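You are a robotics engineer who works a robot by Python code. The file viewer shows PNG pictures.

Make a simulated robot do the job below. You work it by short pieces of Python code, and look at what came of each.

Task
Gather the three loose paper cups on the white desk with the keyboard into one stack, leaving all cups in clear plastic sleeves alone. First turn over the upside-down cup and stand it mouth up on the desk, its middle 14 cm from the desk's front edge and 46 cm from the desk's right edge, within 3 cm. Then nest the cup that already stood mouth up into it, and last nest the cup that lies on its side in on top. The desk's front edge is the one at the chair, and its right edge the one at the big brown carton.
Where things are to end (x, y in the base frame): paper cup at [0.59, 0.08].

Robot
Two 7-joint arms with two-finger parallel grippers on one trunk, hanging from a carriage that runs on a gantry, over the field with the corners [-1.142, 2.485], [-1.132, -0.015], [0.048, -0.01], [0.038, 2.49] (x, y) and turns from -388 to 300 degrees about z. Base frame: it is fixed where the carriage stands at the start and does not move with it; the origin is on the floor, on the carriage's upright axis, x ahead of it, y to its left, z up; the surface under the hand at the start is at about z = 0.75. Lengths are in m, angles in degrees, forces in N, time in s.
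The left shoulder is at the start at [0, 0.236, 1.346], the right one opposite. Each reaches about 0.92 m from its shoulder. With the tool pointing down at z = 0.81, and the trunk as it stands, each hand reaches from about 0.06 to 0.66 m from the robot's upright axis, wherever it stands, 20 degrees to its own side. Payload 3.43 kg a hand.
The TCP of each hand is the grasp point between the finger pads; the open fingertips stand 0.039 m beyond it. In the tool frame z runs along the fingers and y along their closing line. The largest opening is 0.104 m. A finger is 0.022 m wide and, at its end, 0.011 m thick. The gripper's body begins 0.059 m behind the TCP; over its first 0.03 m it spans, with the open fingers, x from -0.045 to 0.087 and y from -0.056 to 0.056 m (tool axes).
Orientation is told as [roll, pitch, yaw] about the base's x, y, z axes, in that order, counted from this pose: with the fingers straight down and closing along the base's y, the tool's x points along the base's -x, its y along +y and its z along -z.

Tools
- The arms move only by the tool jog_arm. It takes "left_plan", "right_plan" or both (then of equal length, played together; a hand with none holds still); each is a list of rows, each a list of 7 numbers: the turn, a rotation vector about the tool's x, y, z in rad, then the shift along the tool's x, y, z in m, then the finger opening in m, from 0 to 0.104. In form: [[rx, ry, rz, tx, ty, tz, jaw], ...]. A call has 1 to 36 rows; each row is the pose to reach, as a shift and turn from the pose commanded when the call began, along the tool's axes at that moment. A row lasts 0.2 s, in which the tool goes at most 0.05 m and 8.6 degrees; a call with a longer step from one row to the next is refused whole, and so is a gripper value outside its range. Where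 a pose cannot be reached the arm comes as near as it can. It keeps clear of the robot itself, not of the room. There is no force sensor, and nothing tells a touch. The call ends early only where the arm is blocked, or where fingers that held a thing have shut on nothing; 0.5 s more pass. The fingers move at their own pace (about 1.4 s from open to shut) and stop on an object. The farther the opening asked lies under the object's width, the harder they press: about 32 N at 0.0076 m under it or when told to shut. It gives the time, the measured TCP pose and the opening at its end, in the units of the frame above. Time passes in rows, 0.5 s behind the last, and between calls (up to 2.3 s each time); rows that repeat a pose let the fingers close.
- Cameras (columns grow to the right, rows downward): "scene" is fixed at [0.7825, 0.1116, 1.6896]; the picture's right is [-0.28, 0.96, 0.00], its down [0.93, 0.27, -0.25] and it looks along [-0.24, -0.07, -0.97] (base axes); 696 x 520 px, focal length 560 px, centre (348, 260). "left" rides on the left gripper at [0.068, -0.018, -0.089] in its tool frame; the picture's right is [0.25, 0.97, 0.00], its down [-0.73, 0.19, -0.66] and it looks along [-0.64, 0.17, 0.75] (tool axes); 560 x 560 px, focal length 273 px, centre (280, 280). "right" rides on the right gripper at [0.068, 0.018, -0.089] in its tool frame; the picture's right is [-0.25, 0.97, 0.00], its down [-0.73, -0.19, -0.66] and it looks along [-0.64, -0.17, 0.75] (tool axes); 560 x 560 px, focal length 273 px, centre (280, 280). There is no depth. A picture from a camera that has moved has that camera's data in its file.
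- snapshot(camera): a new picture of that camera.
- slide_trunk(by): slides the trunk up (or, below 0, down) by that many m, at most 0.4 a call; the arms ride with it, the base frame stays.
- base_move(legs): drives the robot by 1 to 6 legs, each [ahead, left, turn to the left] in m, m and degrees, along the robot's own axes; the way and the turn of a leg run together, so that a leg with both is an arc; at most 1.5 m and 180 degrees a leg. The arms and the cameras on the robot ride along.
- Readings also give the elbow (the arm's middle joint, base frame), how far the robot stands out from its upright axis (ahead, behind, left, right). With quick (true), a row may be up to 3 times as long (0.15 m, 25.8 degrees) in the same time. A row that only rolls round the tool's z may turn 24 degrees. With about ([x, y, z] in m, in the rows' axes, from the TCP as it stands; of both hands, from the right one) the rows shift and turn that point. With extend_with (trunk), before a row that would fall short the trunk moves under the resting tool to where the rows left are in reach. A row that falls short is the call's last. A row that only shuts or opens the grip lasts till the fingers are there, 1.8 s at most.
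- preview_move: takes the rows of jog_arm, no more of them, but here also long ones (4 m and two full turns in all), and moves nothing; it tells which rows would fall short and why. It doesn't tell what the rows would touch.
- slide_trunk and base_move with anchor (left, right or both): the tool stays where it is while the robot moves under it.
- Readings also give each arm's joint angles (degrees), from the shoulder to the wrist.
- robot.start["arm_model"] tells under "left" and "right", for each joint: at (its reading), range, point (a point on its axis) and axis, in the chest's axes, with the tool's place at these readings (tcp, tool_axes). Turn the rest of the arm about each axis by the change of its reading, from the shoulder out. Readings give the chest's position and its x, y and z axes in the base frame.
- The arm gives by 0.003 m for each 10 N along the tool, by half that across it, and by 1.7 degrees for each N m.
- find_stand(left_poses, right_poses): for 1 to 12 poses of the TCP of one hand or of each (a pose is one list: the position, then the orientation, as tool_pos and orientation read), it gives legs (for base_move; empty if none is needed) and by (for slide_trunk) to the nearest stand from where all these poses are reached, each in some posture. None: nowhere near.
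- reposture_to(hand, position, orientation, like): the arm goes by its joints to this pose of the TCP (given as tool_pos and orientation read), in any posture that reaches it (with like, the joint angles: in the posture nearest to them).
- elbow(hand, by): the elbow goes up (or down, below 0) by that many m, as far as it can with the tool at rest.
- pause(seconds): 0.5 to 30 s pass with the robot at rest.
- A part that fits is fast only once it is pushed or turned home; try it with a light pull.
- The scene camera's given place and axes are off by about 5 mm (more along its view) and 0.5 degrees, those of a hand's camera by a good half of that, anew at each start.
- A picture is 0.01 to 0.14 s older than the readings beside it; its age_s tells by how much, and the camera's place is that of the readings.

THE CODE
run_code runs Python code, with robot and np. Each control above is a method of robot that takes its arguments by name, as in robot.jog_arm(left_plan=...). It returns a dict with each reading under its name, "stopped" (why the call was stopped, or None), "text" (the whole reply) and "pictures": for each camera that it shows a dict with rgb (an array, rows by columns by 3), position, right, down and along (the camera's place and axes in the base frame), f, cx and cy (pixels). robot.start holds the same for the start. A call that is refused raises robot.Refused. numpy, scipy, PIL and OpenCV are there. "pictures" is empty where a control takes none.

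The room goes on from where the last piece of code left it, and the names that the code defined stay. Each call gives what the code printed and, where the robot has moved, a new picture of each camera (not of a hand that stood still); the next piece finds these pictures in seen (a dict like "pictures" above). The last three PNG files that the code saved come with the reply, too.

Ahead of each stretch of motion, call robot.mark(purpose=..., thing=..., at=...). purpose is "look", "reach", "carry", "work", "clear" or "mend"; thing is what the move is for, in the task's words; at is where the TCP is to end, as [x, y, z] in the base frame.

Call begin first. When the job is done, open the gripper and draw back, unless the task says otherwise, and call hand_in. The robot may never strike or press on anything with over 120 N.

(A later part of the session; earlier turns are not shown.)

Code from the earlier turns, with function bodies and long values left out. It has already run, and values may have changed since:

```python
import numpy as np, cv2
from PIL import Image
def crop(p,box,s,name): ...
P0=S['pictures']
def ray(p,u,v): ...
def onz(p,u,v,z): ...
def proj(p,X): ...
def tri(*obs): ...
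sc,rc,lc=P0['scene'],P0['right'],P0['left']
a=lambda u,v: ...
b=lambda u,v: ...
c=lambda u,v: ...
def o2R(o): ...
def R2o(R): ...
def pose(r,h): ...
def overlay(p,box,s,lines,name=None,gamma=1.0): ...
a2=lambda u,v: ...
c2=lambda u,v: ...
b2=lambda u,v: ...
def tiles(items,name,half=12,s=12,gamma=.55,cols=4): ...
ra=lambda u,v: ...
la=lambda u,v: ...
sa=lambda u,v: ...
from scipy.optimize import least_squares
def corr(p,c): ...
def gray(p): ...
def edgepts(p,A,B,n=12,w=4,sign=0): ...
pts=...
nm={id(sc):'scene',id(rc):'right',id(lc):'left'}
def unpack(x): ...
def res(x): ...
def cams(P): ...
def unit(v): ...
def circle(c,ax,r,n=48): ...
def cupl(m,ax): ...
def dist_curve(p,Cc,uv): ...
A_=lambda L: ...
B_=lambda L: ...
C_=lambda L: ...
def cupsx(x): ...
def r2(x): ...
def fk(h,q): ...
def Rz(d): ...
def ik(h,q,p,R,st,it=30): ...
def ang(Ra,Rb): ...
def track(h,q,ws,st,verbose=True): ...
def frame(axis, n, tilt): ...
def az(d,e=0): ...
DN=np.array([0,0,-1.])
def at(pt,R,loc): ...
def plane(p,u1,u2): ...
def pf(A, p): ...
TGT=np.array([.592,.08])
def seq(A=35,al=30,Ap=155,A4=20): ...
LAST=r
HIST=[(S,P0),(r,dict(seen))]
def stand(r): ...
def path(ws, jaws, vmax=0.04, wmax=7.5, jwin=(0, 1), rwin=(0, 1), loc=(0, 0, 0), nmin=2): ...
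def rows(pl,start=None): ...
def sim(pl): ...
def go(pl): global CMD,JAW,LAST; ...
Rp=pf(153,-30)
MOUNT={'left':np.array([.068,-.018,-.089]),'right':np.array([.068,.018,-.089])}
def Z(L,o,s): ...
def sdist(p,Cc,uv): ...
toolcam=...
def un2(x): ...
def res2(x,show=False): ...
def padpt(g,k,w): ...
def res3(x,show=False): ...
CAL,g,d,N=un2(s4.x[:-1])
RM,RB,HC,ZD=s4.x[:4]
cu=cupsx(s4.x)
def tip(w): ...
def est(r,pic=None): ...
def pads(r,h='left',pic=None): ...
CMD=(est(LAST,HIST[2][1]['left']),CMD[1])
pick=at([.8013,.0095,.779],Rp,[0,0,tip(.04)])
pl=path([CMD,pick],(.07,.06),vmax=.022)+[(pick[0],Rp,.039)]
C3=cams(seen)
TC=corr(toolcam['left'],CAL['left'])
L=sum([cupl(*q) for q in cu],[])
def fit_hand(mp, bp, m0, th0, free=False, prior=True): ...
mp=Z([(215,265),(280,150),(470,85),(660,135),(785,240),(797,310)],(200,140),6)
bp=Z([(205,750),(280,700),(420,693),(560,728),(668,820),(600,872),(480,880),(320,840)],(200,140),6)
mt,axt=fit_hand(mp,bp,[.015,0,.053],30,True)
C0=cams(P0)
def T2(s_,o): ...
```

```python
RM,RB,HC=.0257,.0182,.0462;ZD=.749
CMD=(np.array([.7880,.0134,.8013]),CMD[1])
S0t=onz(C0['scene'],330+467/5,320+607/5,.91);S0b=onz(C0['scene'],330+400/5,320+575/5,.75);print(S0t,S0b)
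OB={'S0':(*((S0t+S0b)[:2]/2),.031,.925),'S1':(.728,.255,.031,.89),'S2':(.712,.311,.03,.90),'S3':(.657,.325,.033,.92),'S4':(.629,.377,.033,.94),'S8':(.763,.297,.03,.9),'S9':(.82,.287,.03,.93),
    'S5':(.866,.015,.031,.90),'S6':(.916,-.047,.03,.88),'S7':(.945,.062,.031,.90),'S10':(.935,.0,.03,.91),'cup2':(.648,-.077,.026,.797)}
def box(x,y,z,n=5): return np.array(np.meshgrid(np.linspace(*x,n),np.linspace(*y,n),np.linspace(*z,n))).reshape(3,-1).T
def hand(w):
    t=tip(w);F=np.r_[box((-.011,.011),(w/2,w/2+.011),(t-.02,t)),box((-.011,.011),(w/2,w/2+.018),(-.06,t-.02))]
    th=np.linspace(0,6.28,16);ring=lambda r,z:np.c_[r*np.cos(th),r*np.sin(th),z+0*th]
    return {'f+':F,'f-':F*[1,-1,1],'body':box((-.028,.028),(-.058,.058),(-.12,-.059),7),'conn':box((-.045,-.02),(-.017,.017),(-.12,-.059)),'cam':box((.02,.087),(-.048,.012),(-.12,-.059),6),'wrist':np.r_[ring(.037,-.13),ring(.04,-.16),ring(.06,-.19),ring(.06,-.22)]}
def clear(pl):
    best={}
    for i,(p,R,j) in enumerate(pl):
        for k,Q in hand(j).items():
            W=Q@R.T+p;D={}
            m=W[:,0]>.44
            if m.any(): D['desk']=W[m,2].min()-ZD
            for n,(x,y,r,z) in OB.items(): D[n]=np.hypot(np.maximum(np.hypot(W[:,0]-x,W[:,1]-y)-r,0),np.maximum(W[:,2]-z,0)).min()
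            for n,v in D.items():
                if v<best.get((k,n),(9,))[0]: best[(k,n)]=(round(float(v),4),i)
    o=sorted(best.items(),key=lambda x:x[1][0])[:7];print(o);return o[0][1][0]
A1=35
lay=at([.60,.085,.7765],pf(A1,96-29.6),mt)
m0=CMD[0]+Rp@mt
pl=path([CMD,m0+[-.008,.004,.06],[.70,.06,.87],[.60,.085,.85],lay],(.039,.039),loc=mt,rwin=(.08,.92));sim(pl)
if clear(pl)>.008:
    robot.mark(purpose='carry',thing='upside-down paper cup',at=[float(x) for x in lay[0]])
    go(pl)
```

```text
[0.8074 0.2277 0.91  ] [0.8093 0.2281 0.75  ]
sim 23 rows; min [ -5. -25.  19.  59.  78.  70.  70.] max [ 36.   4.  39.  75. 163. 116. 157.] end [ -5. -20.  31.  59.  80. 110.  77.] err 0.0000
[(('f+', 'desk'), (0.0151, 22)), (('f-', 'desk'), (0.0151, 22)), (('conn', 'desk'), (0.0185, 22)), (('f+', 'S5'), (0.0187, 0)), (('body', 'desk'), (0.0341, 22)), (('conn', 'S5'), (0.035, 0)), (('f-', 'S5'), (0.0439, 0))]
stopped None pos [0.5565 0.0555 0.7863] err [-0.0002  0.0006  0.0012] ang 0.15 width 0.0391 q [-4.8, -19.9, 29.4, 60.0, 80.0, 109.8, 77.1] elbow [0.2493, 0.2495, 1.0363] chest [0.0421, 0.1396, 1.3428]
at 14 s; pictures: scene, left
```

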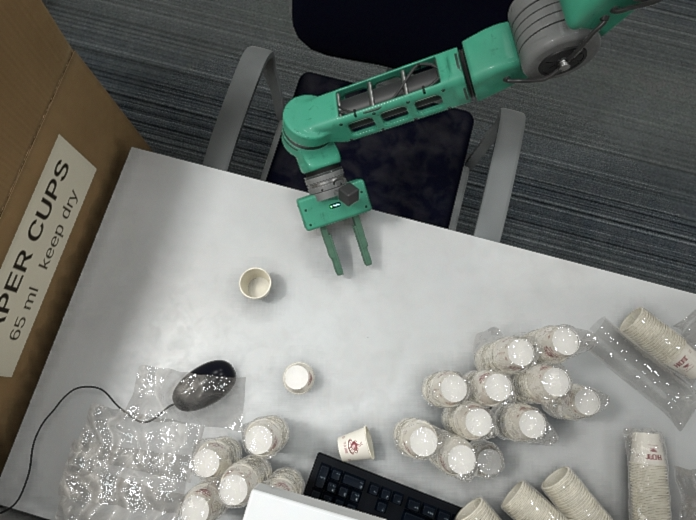

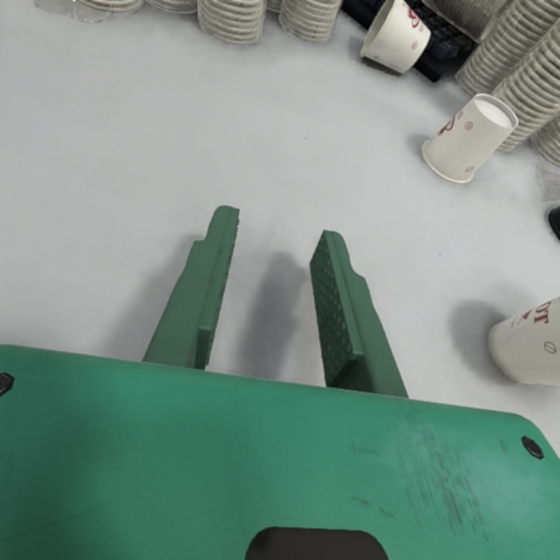

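```python
HIST.append((LAST,dict(seen)));C4=cams(seen)
print(est(LAST,seen['left']),CMD[0])
X1,e=tri((C4['scene'],295.5,377),(C4['left'],496,110));print(X1,e)
L=cupl([X1[0],X1[1],ZD+.0012],DN)+cupl(*cu[2])
overlay(C4['left'],(340,0,560,200),5,L,'a.png');overlay(C4['scene'],(230,170,400,470),3.6,L+pads(LAST,'left',seen['left']),'b.png')
for A,p1 in[(-5,64),(0,62),(5,62),(10,60)]:
    print('A',A,p1);Rk=pf(A,p1);k=at([X1[0],X1[1],.771],Rk,[0,0,.012]);kp=(k[0]-az(A)*.05+[0,0,.01],Rk)
    clear([(*kp,.066),(*k,.066)])
    ly=at([.63,.08,.775],pf(10,p1-93),[0,0,.012]);rg=at([.61,.08,.775],pf(10,60),[0,0,.018]);p5=at([*TGT,.796],pf(10,-21),[0,0,.018])
    track('left',LAST['left_joint angles'],[CMD,kp,k,(k[0]+[0,0,.02],Rk),(ly[0]+[0,0,.02],ly[1]),ly,rg,p5],stand(LAST))
```

```text
[0.5564 0.0558 0.7855] [0.5567 0.0549 0.7851]
[0.7724 0.0302 0.7982] [array([0.4, 0.1]), array([0.7, 0.4])]
A -5 64
[(('f+', 'desk'), (0.0033, 1)), (('f-', 'desk'), (0.0033, 1)), (('conn', 'desk'), (0.0127, 1)), (('body', 'desk'), (0.028, 1)), (('body', 'cup2'), (0.0337, 1)), (('f+', 'cup2'), (0.0412, 0)), (('f+', 'S5'), (0.0452, 1))]
left rot  40 [ 23. -22.  29.  64. 101.  35.  74.] err 0.0000 maxstep 11 elb [0.24 0.26 1.04] low 0.96 wr [0.52 0.05 0.88]
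left rot   0 [ 27. -11.  25.  55. 100.  30.  76.] err 0.0000 maxstep 6 elb [0.28 0.23 1.04] low 0.96 wr [0.57 0.05 0.87]
left rot   0 [ 27. -15.  30.  57. 105.  32.  70.] err 0.0000 maxstep 6 elb [0.28 0.24 1.04] low 0.97 wr [0.57 0.05 0.89]
left rot  94 [ 42.   2.  55.  18. 149. 126. -17.] err 0.0001 maxstep 14 elb [0.4  0.21 1.12] low 0.98 wr [0.74 0.1  0.99]
left rot   0 [ 42.   5.  50.  18. 151. 122. -15.] err 0.0000 maxstep 5 elb [0.41 0.21 1.12] low 1.05 wr [0.74 0.1  0.97]
left rot  89 [  8. -44.  47.  65.  94.  65.  79.] err 0.0000 maxstep 9 elb [0.21 0.31 1.07] low 0.99 wr [0.41 0.05 0.89]
left rot  81 [ 39. -19.  68.  32. 148. 122. -11.] err 0.0000 maxstep 9 elb [0.33 0.22 1.11] low 1.00 wr [0.67 0.09 1.01]
A 0 62
[(('f+', 'desk'), (0.0029, 1)), (('f-', 'desk'), (0.0029, 1)), (('conn', 'desk'), (0.0156, 1)), (('body', 'cup2'), (0.0232, 0)), (('body', 'desk'), (0.0306, 1)), (('f+', 'cup2'), (0.0316, 0)), (('f+', 'S5'), (0.0419, 1))]
left rot  35 [ 21. -19.  29.  63. 102.  44.  71.] err 0.0000 maxstep 11 elb [0.25 0.25 1.04] low 0.96 wr [0.52 0.03 0.89]
left rot   0 [ 25.  -9.  26.  54. 102.  38.  73.] err 0.0000 maxstep 5 elb [0.29 0.23 1.04] low 0.96 wr [0.57 0.03 0.88]
left rot   0 [ 25. -12.  29.  57. 106.  40.  68.] err 0.0000 maxstep 5 elb [0.29 0.23 1.04] low 0.97 wr [0.57 0.03 0.9 ]
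left rot  93 [ 42.   5.  50.  21. 147. 130. -20.] err 0.0001 maxstep 12 elb [0.41 0.21 1.12] low 0.98 wr [0.74 0.1  0.99]
left rot   0 [ 42.   8.  45.  20. 150. 126. -18.] err 0.0000 maxstep 5 elb [0.41 0.21 1.11] low 1.04 wr [0.74 0.1  0.97]
left rot  91 [  8. -41.  41.  70.  95.  66.  78.] err 0.0000 maxstep 9 elb [0.2  0.31 1.06] low 0.98 wr [0.41 0.05 0.89]
left rot  81 [ 39. -18.  63.  38. 147. 125. -13.] err 0.0000 maxstep 9 elb [0.33 0.23 1.1 ] low 0.99 wr [0.67 0.09 1.01]
A 5 62
[(('f+', 'desk'), (0.0029, 1)), (('f-', 'desk'), (0.0029, 1)), (('body', 'cup2'), (0.012, 0)), (('conn', 'desk'), (0.0156, 1)), (('f+', 'cup2'), (0.0228, 0)), (('body', 'desk'), (0.0306, 1)), (('f+', 'S5'), (0.0387, 1))]
left rot  30 [ 18. -16.  28.  61.  99.  52.  73.] err 0.0000 maxstep 10 elb [0.26 0.24 1.04] low 0.96 wr [0.52 0.01 0.89]
left rot   0 [23. -7. 24. 52. 99. 45. 75.] err 0.0000 maxstep 5 elb [0.3  0.22 1.04] low 0.96 wr [0.57 0.01 0.88]
left rot   0 [ 23. -10.  28.  55. 102.  47.  70.] err 0.0000 maxstep 5 elb [0.29 0.22 1.04] low 0.97 wr [0.57 0.01 0.9 ]
left rot  93 [ 42.   5.  48.  23. 147. 131. -20.] err 0.0000 maxstep 11 elb [0.4  0.21 1.11] low 0.98 wr [0.74 0.1  0.99]
left rot   0 [ 42.   8.  43.  23. 149. 127. -18.] err 0.0000 maxstep 5 elb [0.41 0.21 1.11] low 1.04 wr [0.74 0.1  0.97]
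left rot  91 [  8. -40.  38.  72.  95.  66.  77.] err 0.0000 maxstep 9 elb [0.2  0.31 1.06] low 0.98 wr [0.41 0.05 0.89]
left rot  81 [ 39. -18.  60.  41. 146. 126. -13.] err 0.0000 maxstep 9 elb [0.33 0.23 1.1 ] low 0.99 wr [0.67 0.09 1.01]
A 10 60
[(('body', 'cup2'), (0.0009, 0)), (('f+', 'desk'), (0.0024, 1)), (('f-', 'desk'), (0.0024, 1)), (('f+', 'cup2'), (0.0178, 0)), (('conn', 'desk'), (0.0185, 1)), (('body', 'desk'), (0.0333, 1)), (('f+', 'S5'), (0.0356, 1))]
left rot  26 [ 16. -13.  28.  58. 100.  59.  72.] err 0.0000 maxstep 9 elb [0.28 0.23 1.04] low 0.96 wr [ 0.53 -0.01  0.89]
left rot   0 [ 22.  -4.  24.  51. 100.  52.  74.] err 0.0000 maxstep 5 elb [0.31 0.21 1.04] low 0.97 wr [ 0.58 -0.    0.88]
left rot   0 [ 22.  -7.  27.  54. 102.  54.  69.] err 0.0000 maxstep 4 elb [0.3  0.21 1.04] low 0.97 wr [ 0.58 -0.    0.9 ]
left rot  93 [ 43.   8.  45.  23. 146. 133. -22.] err 0.0000 maxstep 10 elb [0.41 0.21 1.11] low 0.98 wr [0.75 0.1  0.98]
left rot   0 [ 43.  11.  40.  22. 149. 129. -20.] err 0.0000 maxstep 5 elb [0.42 0.2  1.11] low 1.04 wr [0.75 0.1  0.96]
left rot  93 [  8. -39.  36.  73.  95.  66.  77.] err 0.0000 maxstep 9 elb [0.2  0.31 1.05] low 0.98 wr [0.41 0.05 0.89]
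left rot  81 [ 39. -17.  58.  43. 145. 127. -14.] err 0.0000 maxstep 9 elb [0.33 0.23 1.09] low 0.99 wr [0.67 0.09 1.01]
at 14 s; pictures: a.png, b.png
```

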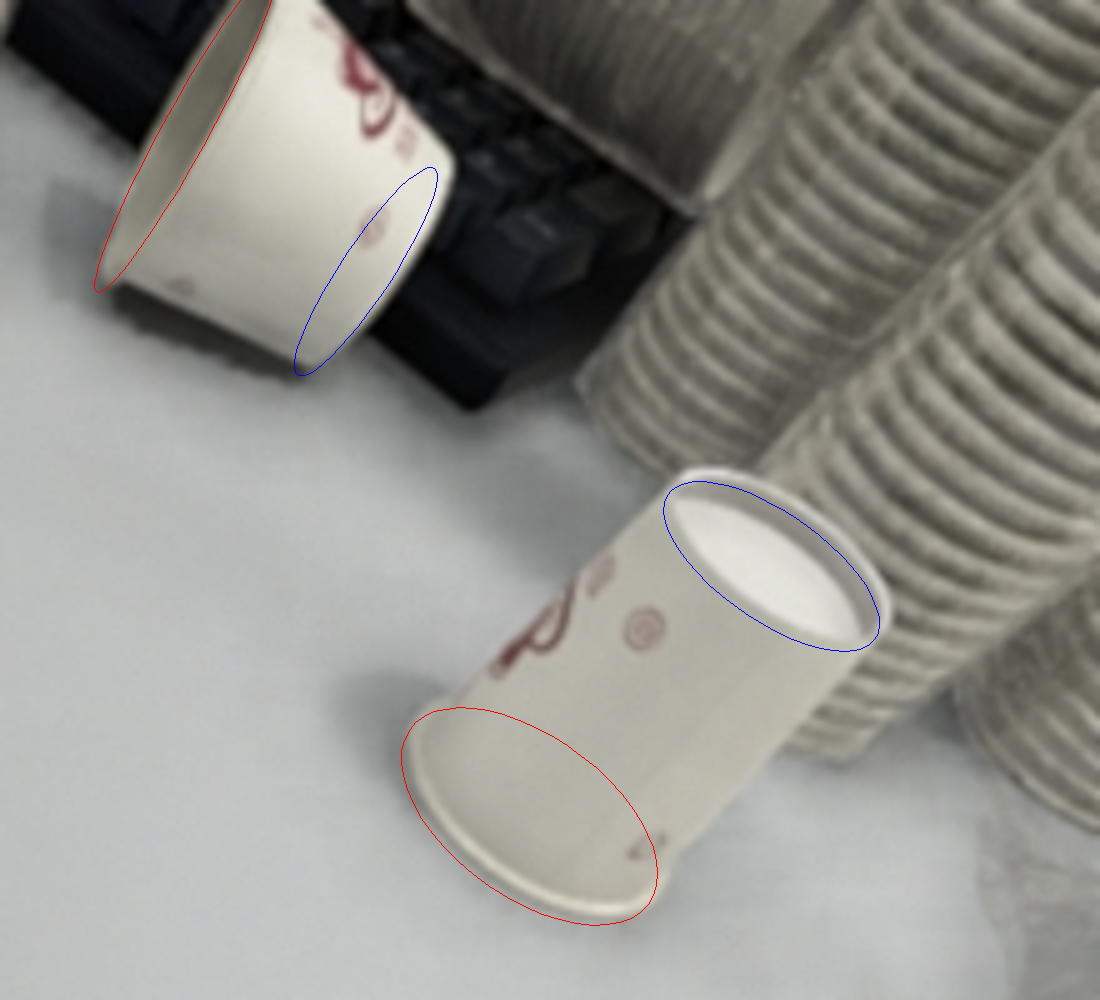

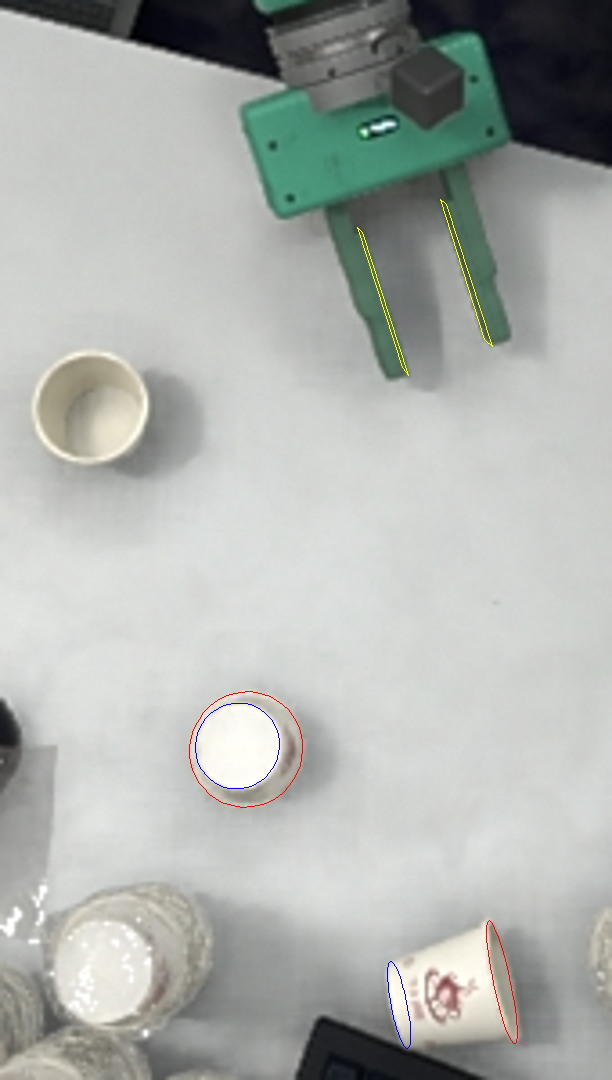

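```python
HC=.047
CMD=(np.array([.5566,.0553,.7853]),CMD[1])
Rk=pf(0,62);k=at([.7724,.030,.774],Rk,[0,0,.012])
pl=path([CMD,[.63,.065,.81],[.70,.031,.79],k],(.039,.068),jwin=(0,.6),vmax=.035);sim(pl);clear(pl)
robot.mark(purpose='mend',thing='upside-down paper cup',at=[float(x) for x in k[0]])
if go(pl+[(k[0],Rk,.040)]):
    sA=robot.snapshot(camera='left');rA=LAST
    robot.mark(purpose='carry',thing='upside-down paper cup',at=[0.635,0.08,0.785])
    go(path([CMD,(k[0]+[-.004,.001,.015],Rk)],(.040,.040)))
    sB=robot.snapshot(camera='left');print(sA['text'],sB['text'])
    ims=[overlay(s['pictures']['left'],(190,160,390,380),3,[]) for s in(sA,sB)]
    o=Image.new('RGB',(1200,660));o.paste(ims[0],(0,0));o.paste(ims[1],(600,0));o.save('a.png')
```

```text
sim 9 rows; min [ -3. -22.  26.  55.  81.  38.  72.] max [ 25. -10.  30.  65. 102. 106.  77.] end [ 25. -10.  26.  55. 102.  38.  72.] err 0.0000
[(('f+', 'desk'), (0.0057, 8)), (('f-', 'desk'), (0.0057, 8)), (('body', 'cup2'), (0.0174, 6)), (('conn', 'desk'), (0.0186, 8)), (('f+', 'cup2'), (0.0286, 5)), (('body', 'desk'), (0.0336, 8)), (('f+', 'S5'), (0.0419, 8))]
stopped None pos [0.7602 0.0307 0.7808] err [-0.0016  0.0007  0.0012] ang 0.22 width 0.0414 q [25.0, -9.8, 25.7, 55.1, 102.4, 38.3, 72.4] elbow [0.2892, 0.2277, 1.039] chest [0.0422, 0.1395, 1.3428]
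stopped None pos [0.7579 0.0319 0.7937] err [ 0.0001  0.0009 -0.0009] ang 0.22 width 0.0404 q [24.8, -12.9, 28.4, 57.7, 105.1, 39.5, 68.5] elbow [0.281, 0.2311, 1.0404] chest [0.0421, 0.1395, 1.3428]
taken taken
at 18 s; pictures: scene, left, a.png
```

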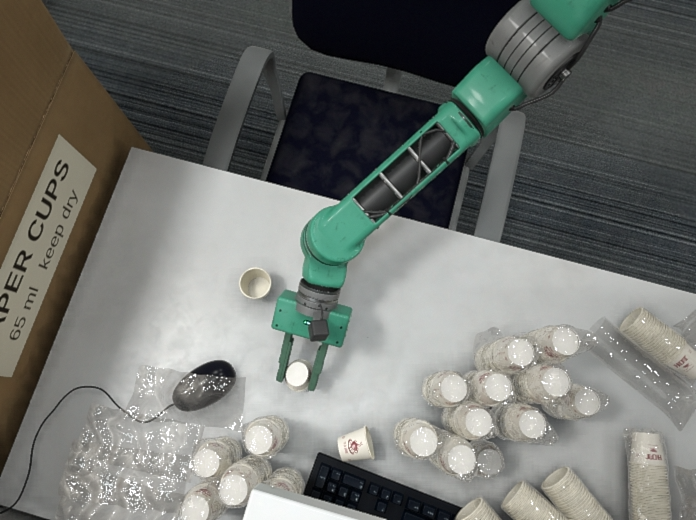

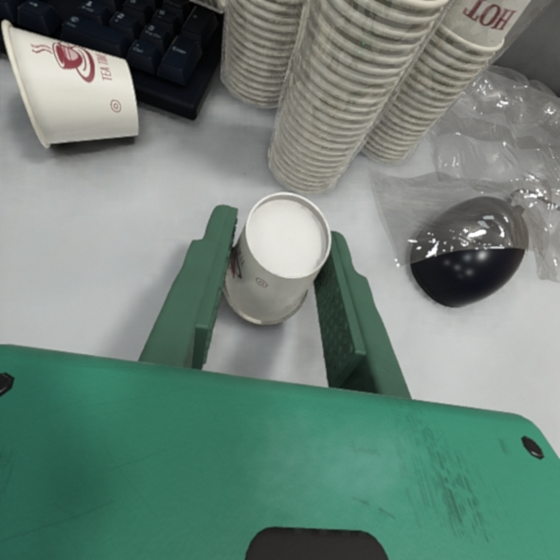

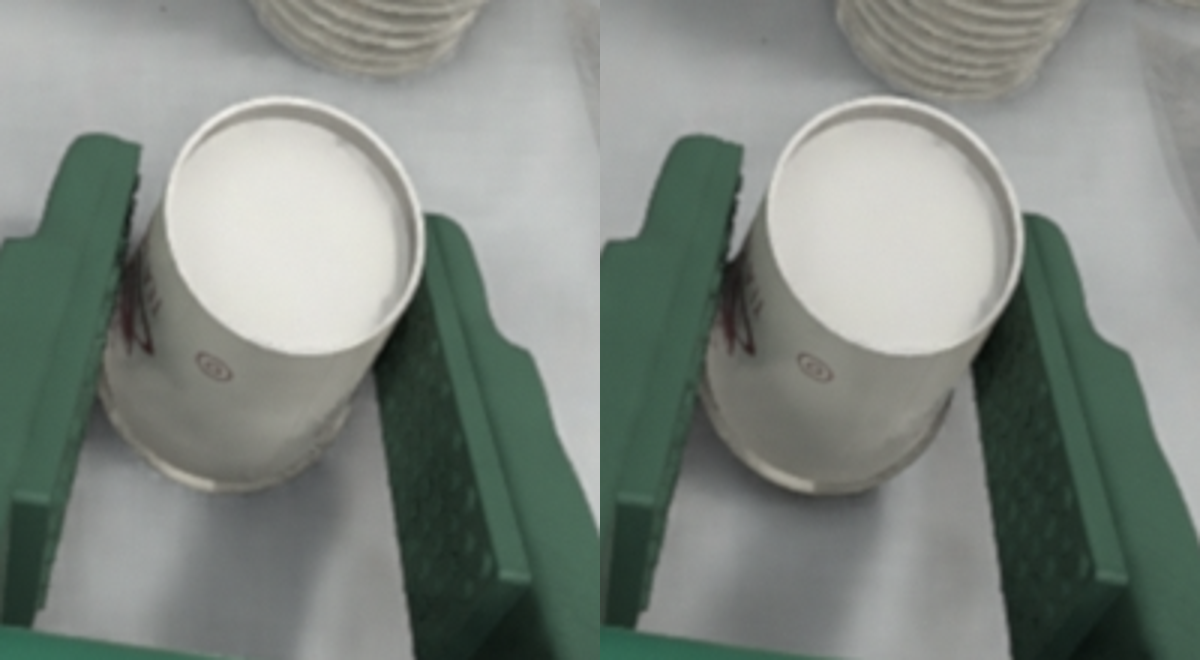

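```python
HIST.append((LAST,dict(seen)));C5=cams(seen)
sC=robot.snapshot(camera='left');print({k:v for k,v in sC.items() if k!='pictures'})
def shift(pa,pb,box):
    A=gray(pa)[box[1]:box[3],box[0]:box[2]].astype(np.float32);B=gray(pb).astype(np.float32)
    W=np.array([[1,0,box[0]],[0,1,box[1]]],np.float32)
    cc,W=cv2.findTransformECC(A,B,W,cv2.MOTION_AFFINE,(3,100,1e-6))
    c=np.array([(box[2]-box[0])/2,(box[3]-box[1])/2,1]);return round(cc,3),W@c-c[:2]-box[:2],np.sqrt(np.linalg.det(W[:,:2]))
for p in(sB['pictures']['left'],seen['left'],sC['pictures']['left']): print(shift(sA['pictures']['left'],p,(243,200,328,295)))
print(Rk.T@(np.array([.7724,.030,ZD+.0012])-est(rA,sA['pictures']['left'])))
bp=Z([(163,205),(205,120),(280,95),(370,130),(426,235),(392,325),(310,355),(215,315)],(190,160),3)
mp=Z([(105,405),(150,462),(225,492),(300,472),(345,420)],(190,160),3)
mt,axt=fit_hand(mp,bp,[-.021,0,.023],-62,False)
overlay(dict(TC,rgb=sC['pictures']['left']['rgb']),(190,160,390,380),4,cupl(mt,axt),'a.png')
overlay(C5['left'],(0,0,240,170),5,cupl(*cu[2]),'b.png',.5)
```

```text
{'stopped': None, 'text': 'taken', 'taken': ''}
(0.995, array([0.1805, 0.2122]), np.float32(0.9893113))
(0.995, array([0.1769, 0.2199]), np.float32(0.9893322))
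(0.995, array([0.1806, 0.2162]), np.float32(0.98932517))
[-0.0213  0.0004  0.024 ]
rim [-0.0235 -0.0002  0.0259] th -61.5 lean -1.0 (0.0257, 0.0182, 0.047) [ 3.5 -0.3 -3.7 -1.3  2.3  2.3 -0.1 -3.2 -1.   3.5  0.8 -2.4  0.1 -0.3 -0.6]
at 18 s; pictures: a.png, b.png
```

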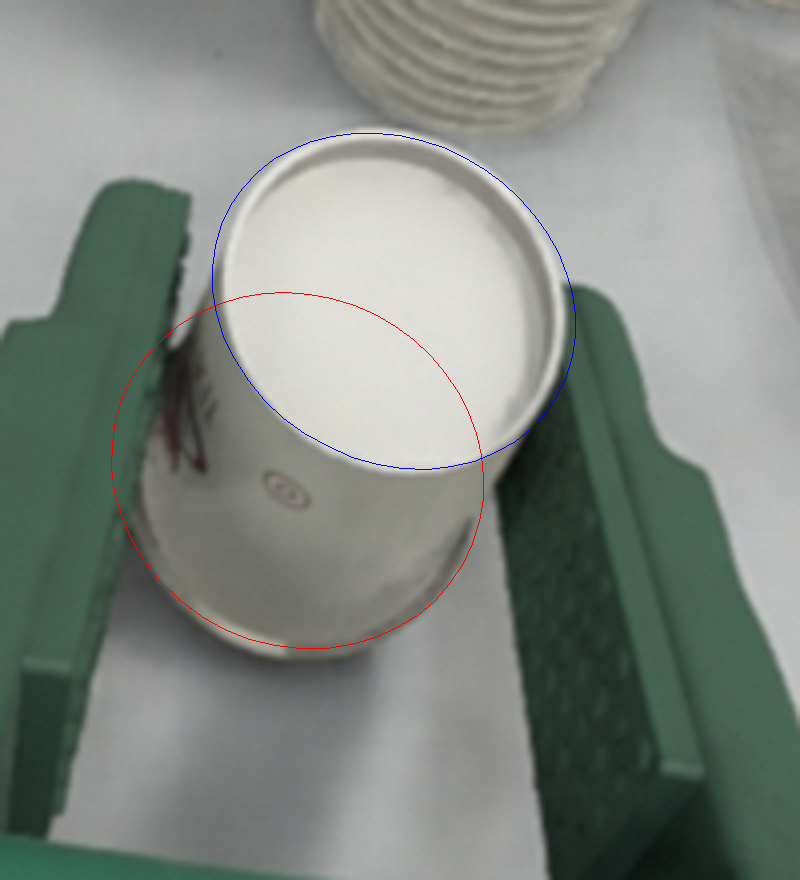

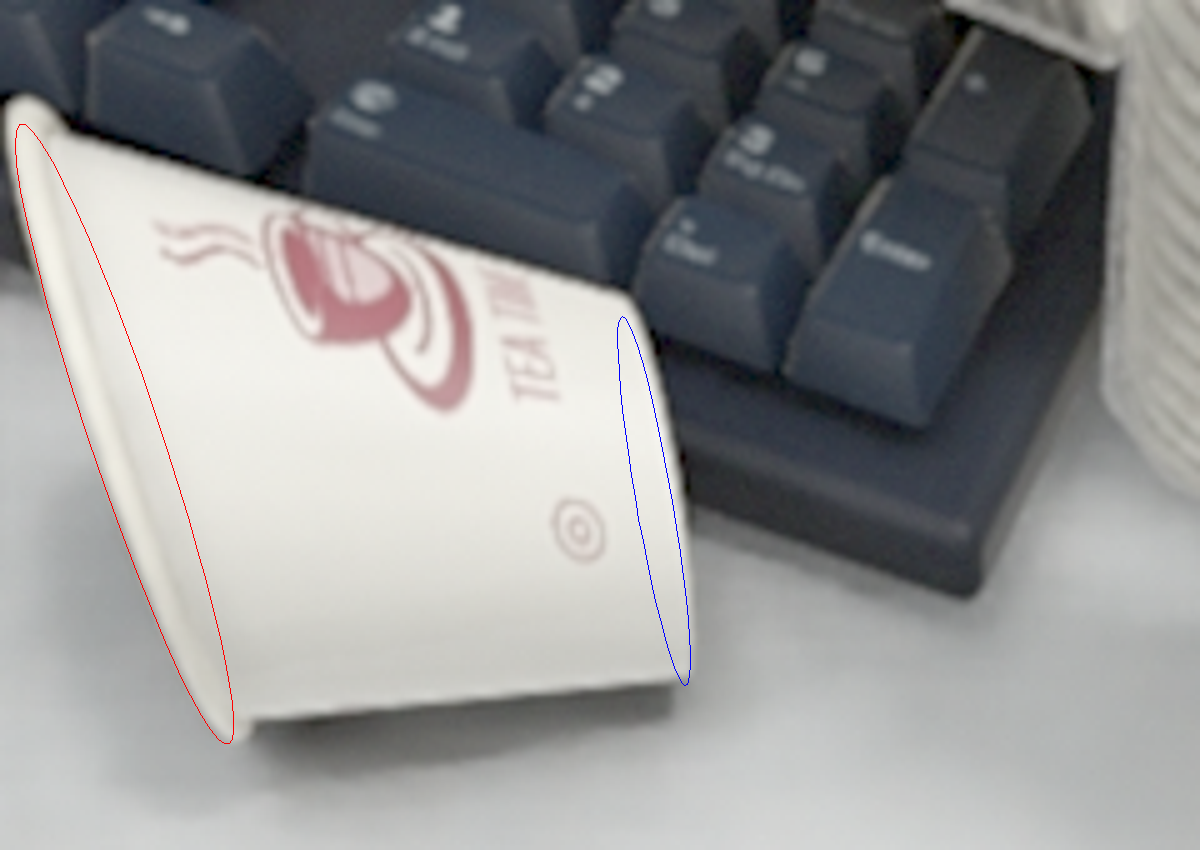

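```python
RM,RB=.0261,.0185
mt=np.array([-.0228,0,.0252])
lay=at([.588,.078,.778],pf(10,-31.5),mt)
m0=CMD[0]+CMD[1]@mt
pl=path([CMD,[.72,.042,.785],[.60,.075,.80],lay],(.040,.040),loc=mt,wmax=7);sim(pl)
if clear(pl)>.006:
    robot.mark(purpose='carry',thing='upside-down paper cup',at=[float(x) for x in lay[0]])
    go(pl)
```

```text
sim 15 rows; min [ 25. -26.  32.  24. 112.  42. -19.] max [ 42.   2.  58.  61. 148. 129.  61.] end [ 42.   2.  48.  24. 148. 129. -19.] err 0.0001
[(('f+', 'desk'), (0.0095, 14)), (('f-', 'desk'), (0.0095, 14)), (('body', 'cup2'), (0.0353, 0)), (('conn', 'desk'), (0.041, 0)), (('cam', 'desk'), (0.0434, 14)), (('f+', 'S5'), (0.0529, 0)), (('body', 'desk'), (0.0554, 0))]
stopped None pos [0.6188 0.0849 0.7873] err [-0.0013  0.0012 -0.0003] ang 0.22 width 0.0404 q [42.3, 2.4, 46.9, 25.6, 147.8, 129.5, -19.2] elbow [0.3937, 0.2113, 1.1056] chest [0.0421, 0.1395, 1.3428]
at 21 s; pictures: scene, left
```

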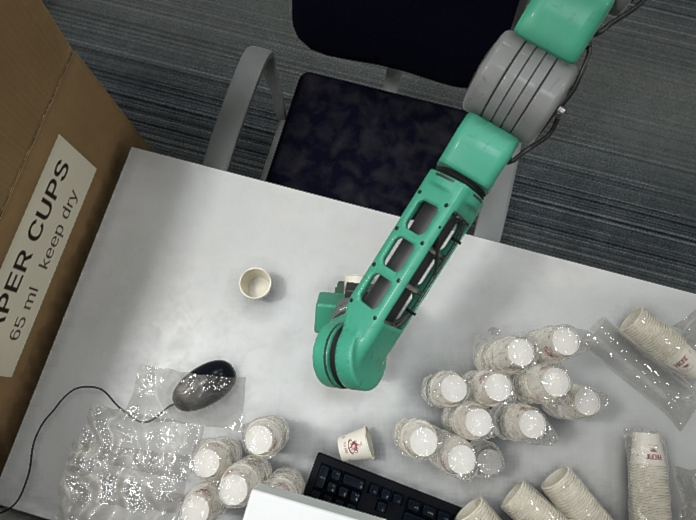

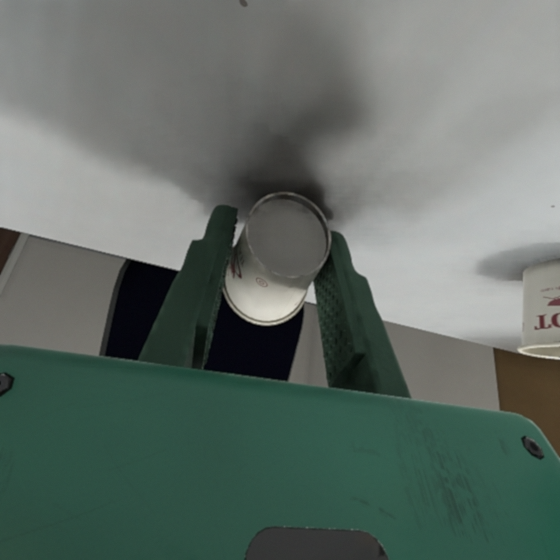

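```python
HIST.append((LAST,dict(seen)));print(est(LAST,seen['left'])-CMD[0])
rg=at([.590,.0785,.7755],pf(10,58),[0,0,.016])
robot.mark(purpose='clear',thing='upside-down paper cup',at=[float(x) for x in CMD[0]])
go([(CMD[0],CMD[1],.070)])
sD=robot.snapshot(camera='left');overlay(sD['pictures']['left'],(170,150,400,380),3,[],'a.png')
pl=path([CMD,[.60,.081,.792],rg],(.07,.07),loc=[0,0,.016]);sim(pl)
if clear(pl)>.004:
    robot.mark(purpose='reach',thing='upside-down paper cup',at=[float(x) for x in rg[0]])
    go(pl)
```

```text
[-0.0005  0.0008 -0.0007]
stopped None pos [0.6186 0.085  0.7872] err [-0.0015  0.0013 -0.0004] ang 0.22 width 0.0705 q [42.3, 2.4, 46.9, 25.6, 147.8, 129.5, -19.2] elbow [0.3913, 0.211, 1.1042] chest [0.0422, 0.1395, 1.3428]
sim 14 rows; min [  5. -46.  39.  30.  97.  68. -17.] max [ 42.  -2.  58.  77. 148. 128.  76.] end [  5. -43.  39.  73.  97.  69.  76.] err 0.0001
[(('f+', 'desk'), (0.0062, 0)), (('f-', 'desk'), (0.0062, 0)), (('conn', 'desk'), (0.0281, 13)), (('body', 'desk'), (0.0425, 13)), (('cam', 'desk'), (0.0512, 0)), (('cam', 'S0'), (0.0688, 0)), (('cam', 'S1'), (0.071, 0))]
stopped None pos [0.5765 0.0769 0.7846] err [-0.0001  0.0008  0.0006] ang 0.22 width 0.0705 q [5.3, -41.6, 37.3, 75.0, 97.8, 68.8, 75.2] elbow [0.1984, 0.3257, 1.0589] chest [0.0421, 0.1394, 1.3428]
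at 25 s; pictures: scene, left, a.png
```

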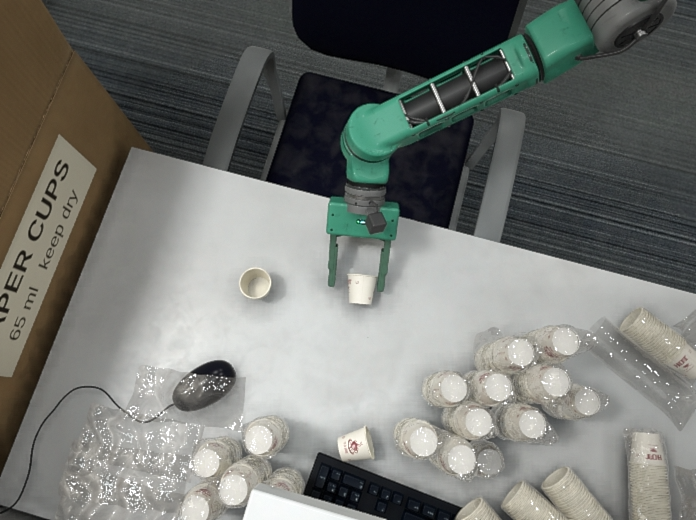

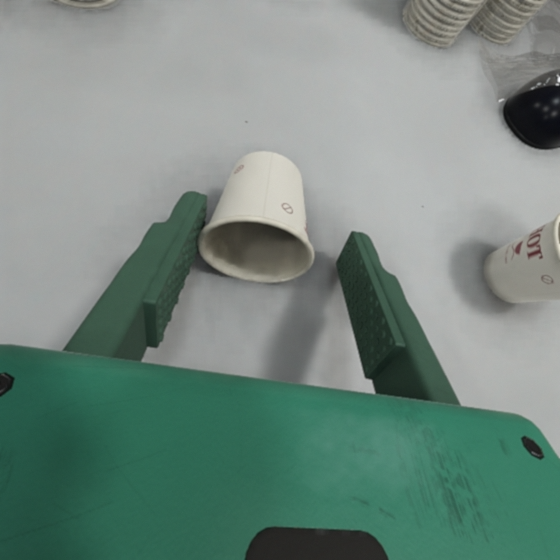

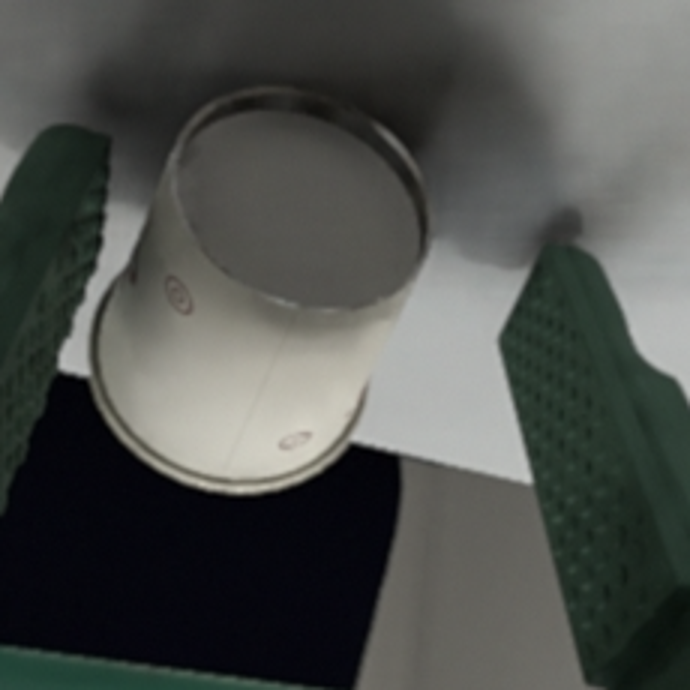

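```python
HIST.append((LAST,dict(seen)));C7=cams(seen);print(est(LAST,seen['left'])-CMD[0])
overlay(C7['left'],(180,135,340,295),6,[],'a.png')
overlay(C7['scene'],(320,255,400,320),10,pads(LAST,'left',seen['left']),'b.png')
overlay(C7['left'],(460,200,560,320),6,cupl(*cu[0]),'c.png')
```

```text
[-0.0001  0.0004  0.0001]
at 25 s; pictures: a.png, b.png, c.png
```

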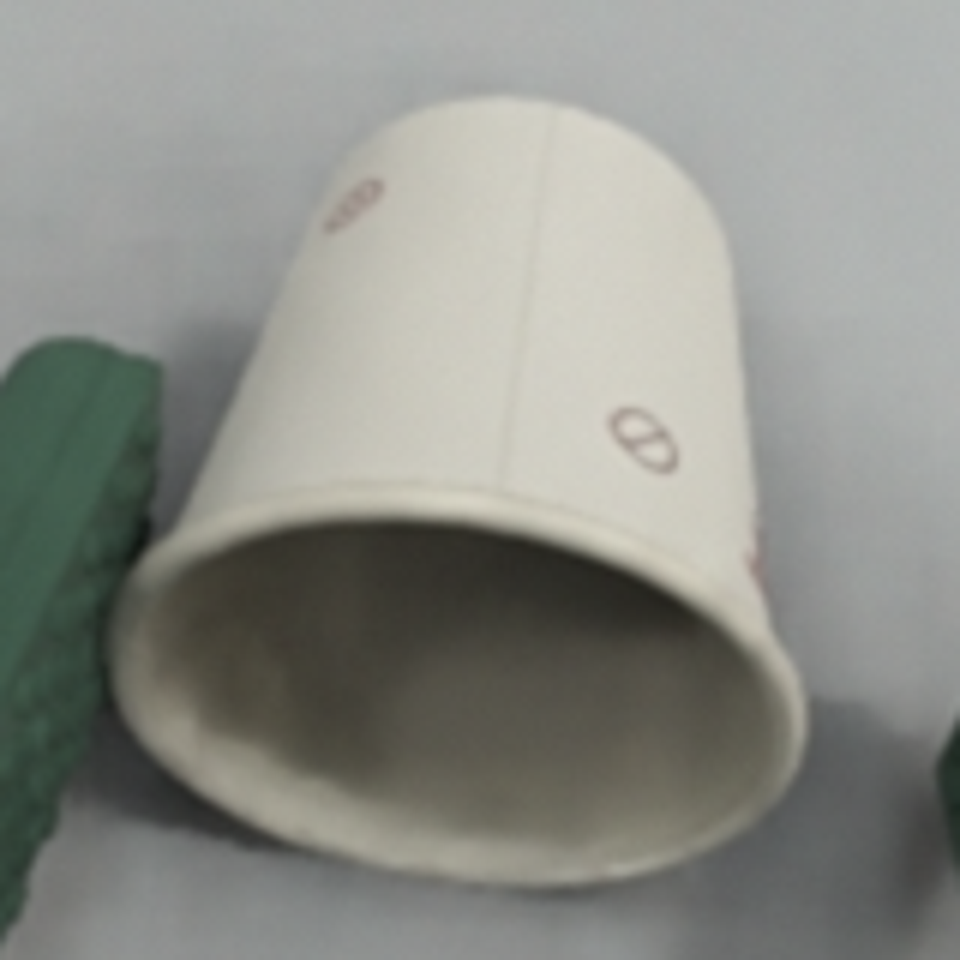

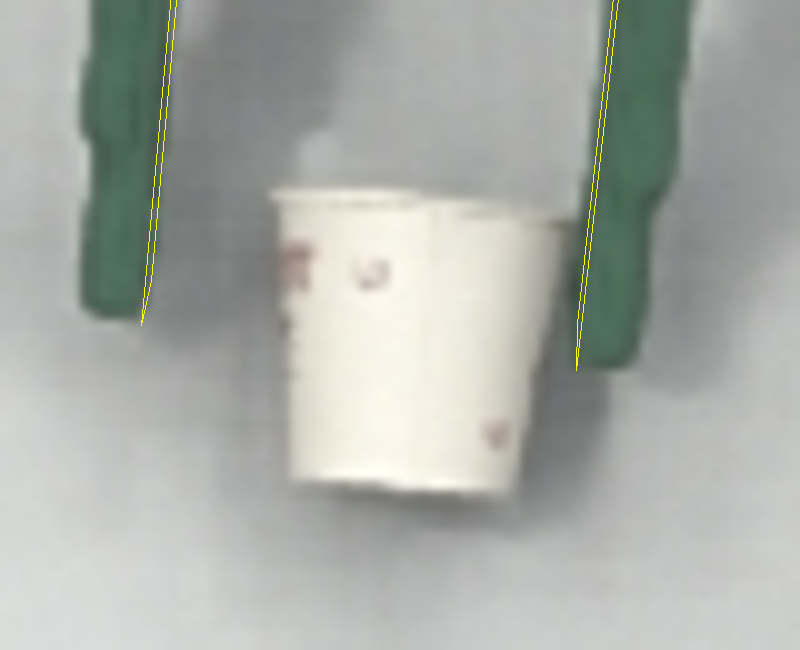

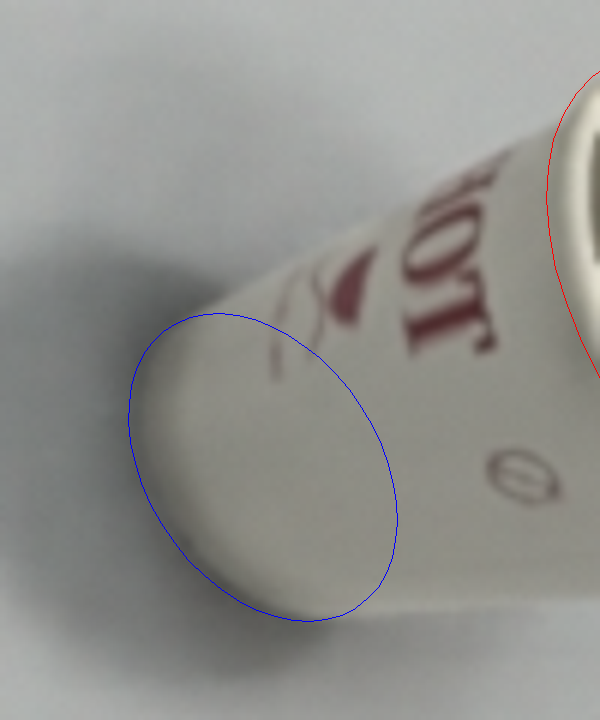

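```python
mp=Z([(110,660),(170,540),(380,483),(600,520),(750,615),(807,720),(740,825),(540,886),(300,843),(160,752)],(180,135),6)
bp=Z([(350,148),(420,107),(510,96),(620,125),(700,195)],(180,135),6)
mt,axt=fit_hand(mp,bp,[0,-.008,.018],-157,False,prior=False)
mw=CMD[0]+CMD[1]@mt;aw=CMD[1]@axt;print(mw,aw,np.degrees(np.arctan2(-aw[1],-aw[0])),np.degrees(np.arcsin(aw[2])))
print(onz(C7['scene'],320+42.4,255+20.5,.775))
if abs(mt[0])<.005 and abs(mt[2]-.017)<.006:
    rg=at([mw[0],mw[1],.775],CMD[1],[0,0,.016])
    robot.mark(purpose='reach',thing='upside-down paper cup',at=[float(x) for x in rg[0]])
    go([((CMD[0]+rg[0])/2,rg[1],.063),(rg[0],rg[1],.056),(rg[0],rg[1],.047)])
```

```text
rim [-0.0025 -0.0092  0.013 ] th -158.4 lean 1.1 (0.0261, 0.0185, 0.047) [-0.9 -0.1  0.3  0.2 -1.3  0.5 -0.7  1.4  0.5 -0.8  0.8  0.2 -0.2  0.2  0.1]
[0.5846 0.0869 0.7749] [-0.9652 -0.1899  0.18  ] 11.12901012396228 10.372533350713452
[0.5836 0.0862 0.775 ]
stopped None pos [0.5691 0.0852 0.7841] err [-0.0022  0.0007  0.0006] ang 0.22 width 0.0465 q [5.3, -43.3, 37.1, 76.4, 97.4, 68.6, 76.0] elbow [0.1939, 0.3331, 1.0611] chest [0.0422, 0.1395, 1.3428]
at 27 s; pictures: scene, left
```

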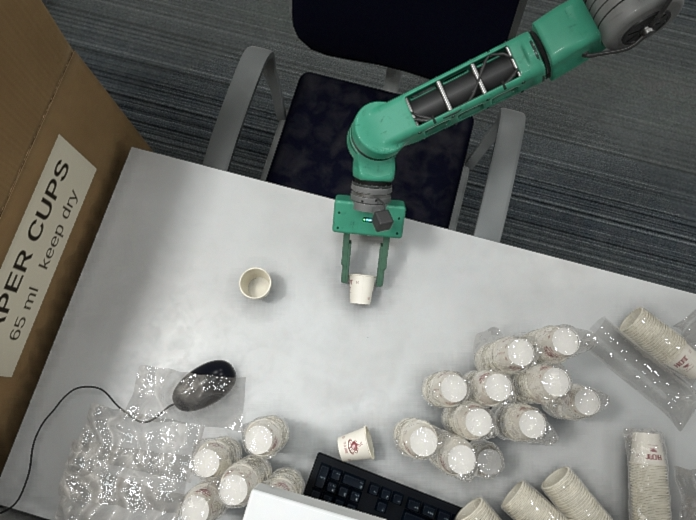

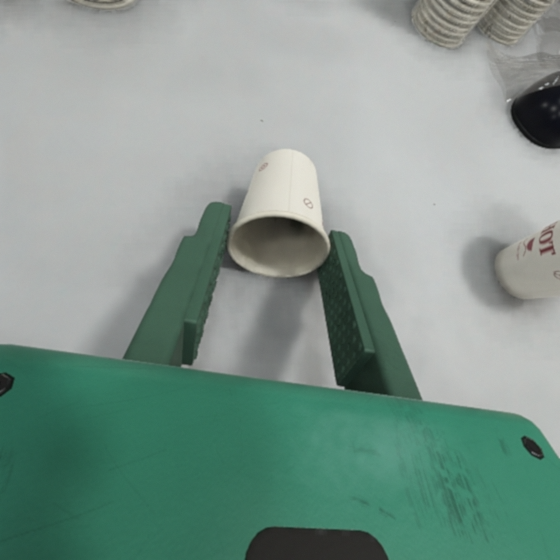

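```python
HIST.append((LAST,dict(seen)));pG=seen['left']
mt=np.array([0,0,.0165])
TGT=np.array([.593,.080])
p5=at([*TGT,ZD+HC+.0015],pf(10,-21.6),mt)
m0=CMD[0]+CMD[1]@mt
pl=path([CMD,m0+[0,0,.035],[*TGT,.83],p5],(.047,.047),loc=mt,wmax=7,vmax=.02,rwin=(.05,.9));sim(pl)
print([round(float((circle(mt-axt*HC,axt,RB)@R.T+p)[:,2].min()-ZD),4) for p,R,j in pl])
if clear(pl)>.004:
    robot.mark(purpose='carry',thing='upside-down paper cup',at=[float(x) for x in p5[0]])
    go(pl)
```

```text
sim 15 rows; min [  5. -50.  38.  42.  98.  69. -15.] max [ 39. -16.  63.  84. 145. 129.  75.] end [ 39. -16.  58.  42. 145. 128. -14.] err 0.0001
[0.0075, 0.0168, 0.02, 0.0211, 0.0214, 0.0216, 0.0218, 0.0221, 0.0224, 0.0227, 0.0228, 0.0223, 0.0201, 0.0094, 0.0012]
[(('f+', 'desk'), (0.0184, 0)), (('f-', 'desk'), (0.0184, 0)), (('conn', 'desk'), (0.0361, 0)), (('body', 'desk'), (0.0505, 0)), (('cam', 'S1'), (0.0749, 14)), (('wrist', 'desk'), (0.0813, 0)), (('cam', 'desk'), (0.0867, 14))]
stopped None pos [0.5981 0.0811 0.8142] err [-0.0009  0.      0.0014] ang 0.35 width 0.0465 q [39.1, -15.3, 56.1, 42.7, 145.2, 128.2, -14.4] elbow [0.3325, 0.2246, 1.0922] chest [0.0422, 0.1393, 1.3481]
at 31 s; pictures: scene, left
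```

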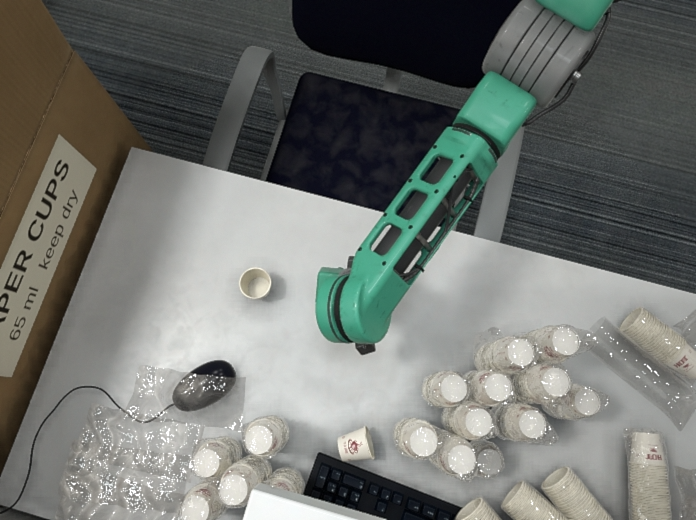

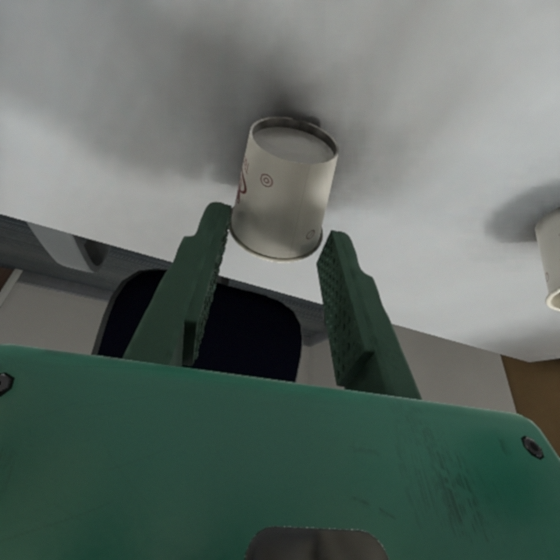

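```python
HIST.append((LAST,dict(seen)));C9=cams(seen);print(est(LAST,seen['left'])-CMD[0]);print(LAST['text'])
overlay(C9['left'],(190,95,370,295),5,[],'a.png',.6)
overlay(dict(TC,rgb=pG['rgb']),(195,135,365,300),6,cupl(np.array([0,0,.0165]),axt),'b.png',.8)
overlay(HIST[-2][1]['scene'],(320,255,400,320),10,[],'c.png')
```

```text
[-0.0001 -0.0003  0.0013]
clock: 30.6
left_tool_pos: [0.5981, 0.0811, 0.8142]
left_orientation: [-0.3, -21.8, -169.8]
left_width: 0.0465
left_joint angles: [39.1, -15.3, 56.1, 42.7, 145.2, 128.2, -14.4]
left_elbow: [0.3325, 0.2246, 1.0922]
right_tool_pos: [0.1358, -0.3264, 1.1164]
right_orientation: [-0.1, -0.2, -60.0]
right_width: 0.1038
right_joint angles: [-10.3, -21.0, 95.5, 43.5, 106.6, 163.1, 116.9]
right_elbow: [-0.0919, -0.0605, 1.189]
left joints allow a turn about the tool's z of: [160.0, -190.0]
trunk travel left (down, up): [-0.359, 0.281]
robot x, y, heading: [0.0418, 0.1395, -60.0]
stands out: [0.512, 0.132, 0.584, 0.318]
chest position: [0.0422, 0.1393, 1.3481]
chest axes: [[0.5017, -0.865, 0.0001], [0.865, 0.5017, 0.0002], [-0.0002, 0.0, 1.0]]
at 31 s; pictures: a.png, b.png, c.png
```

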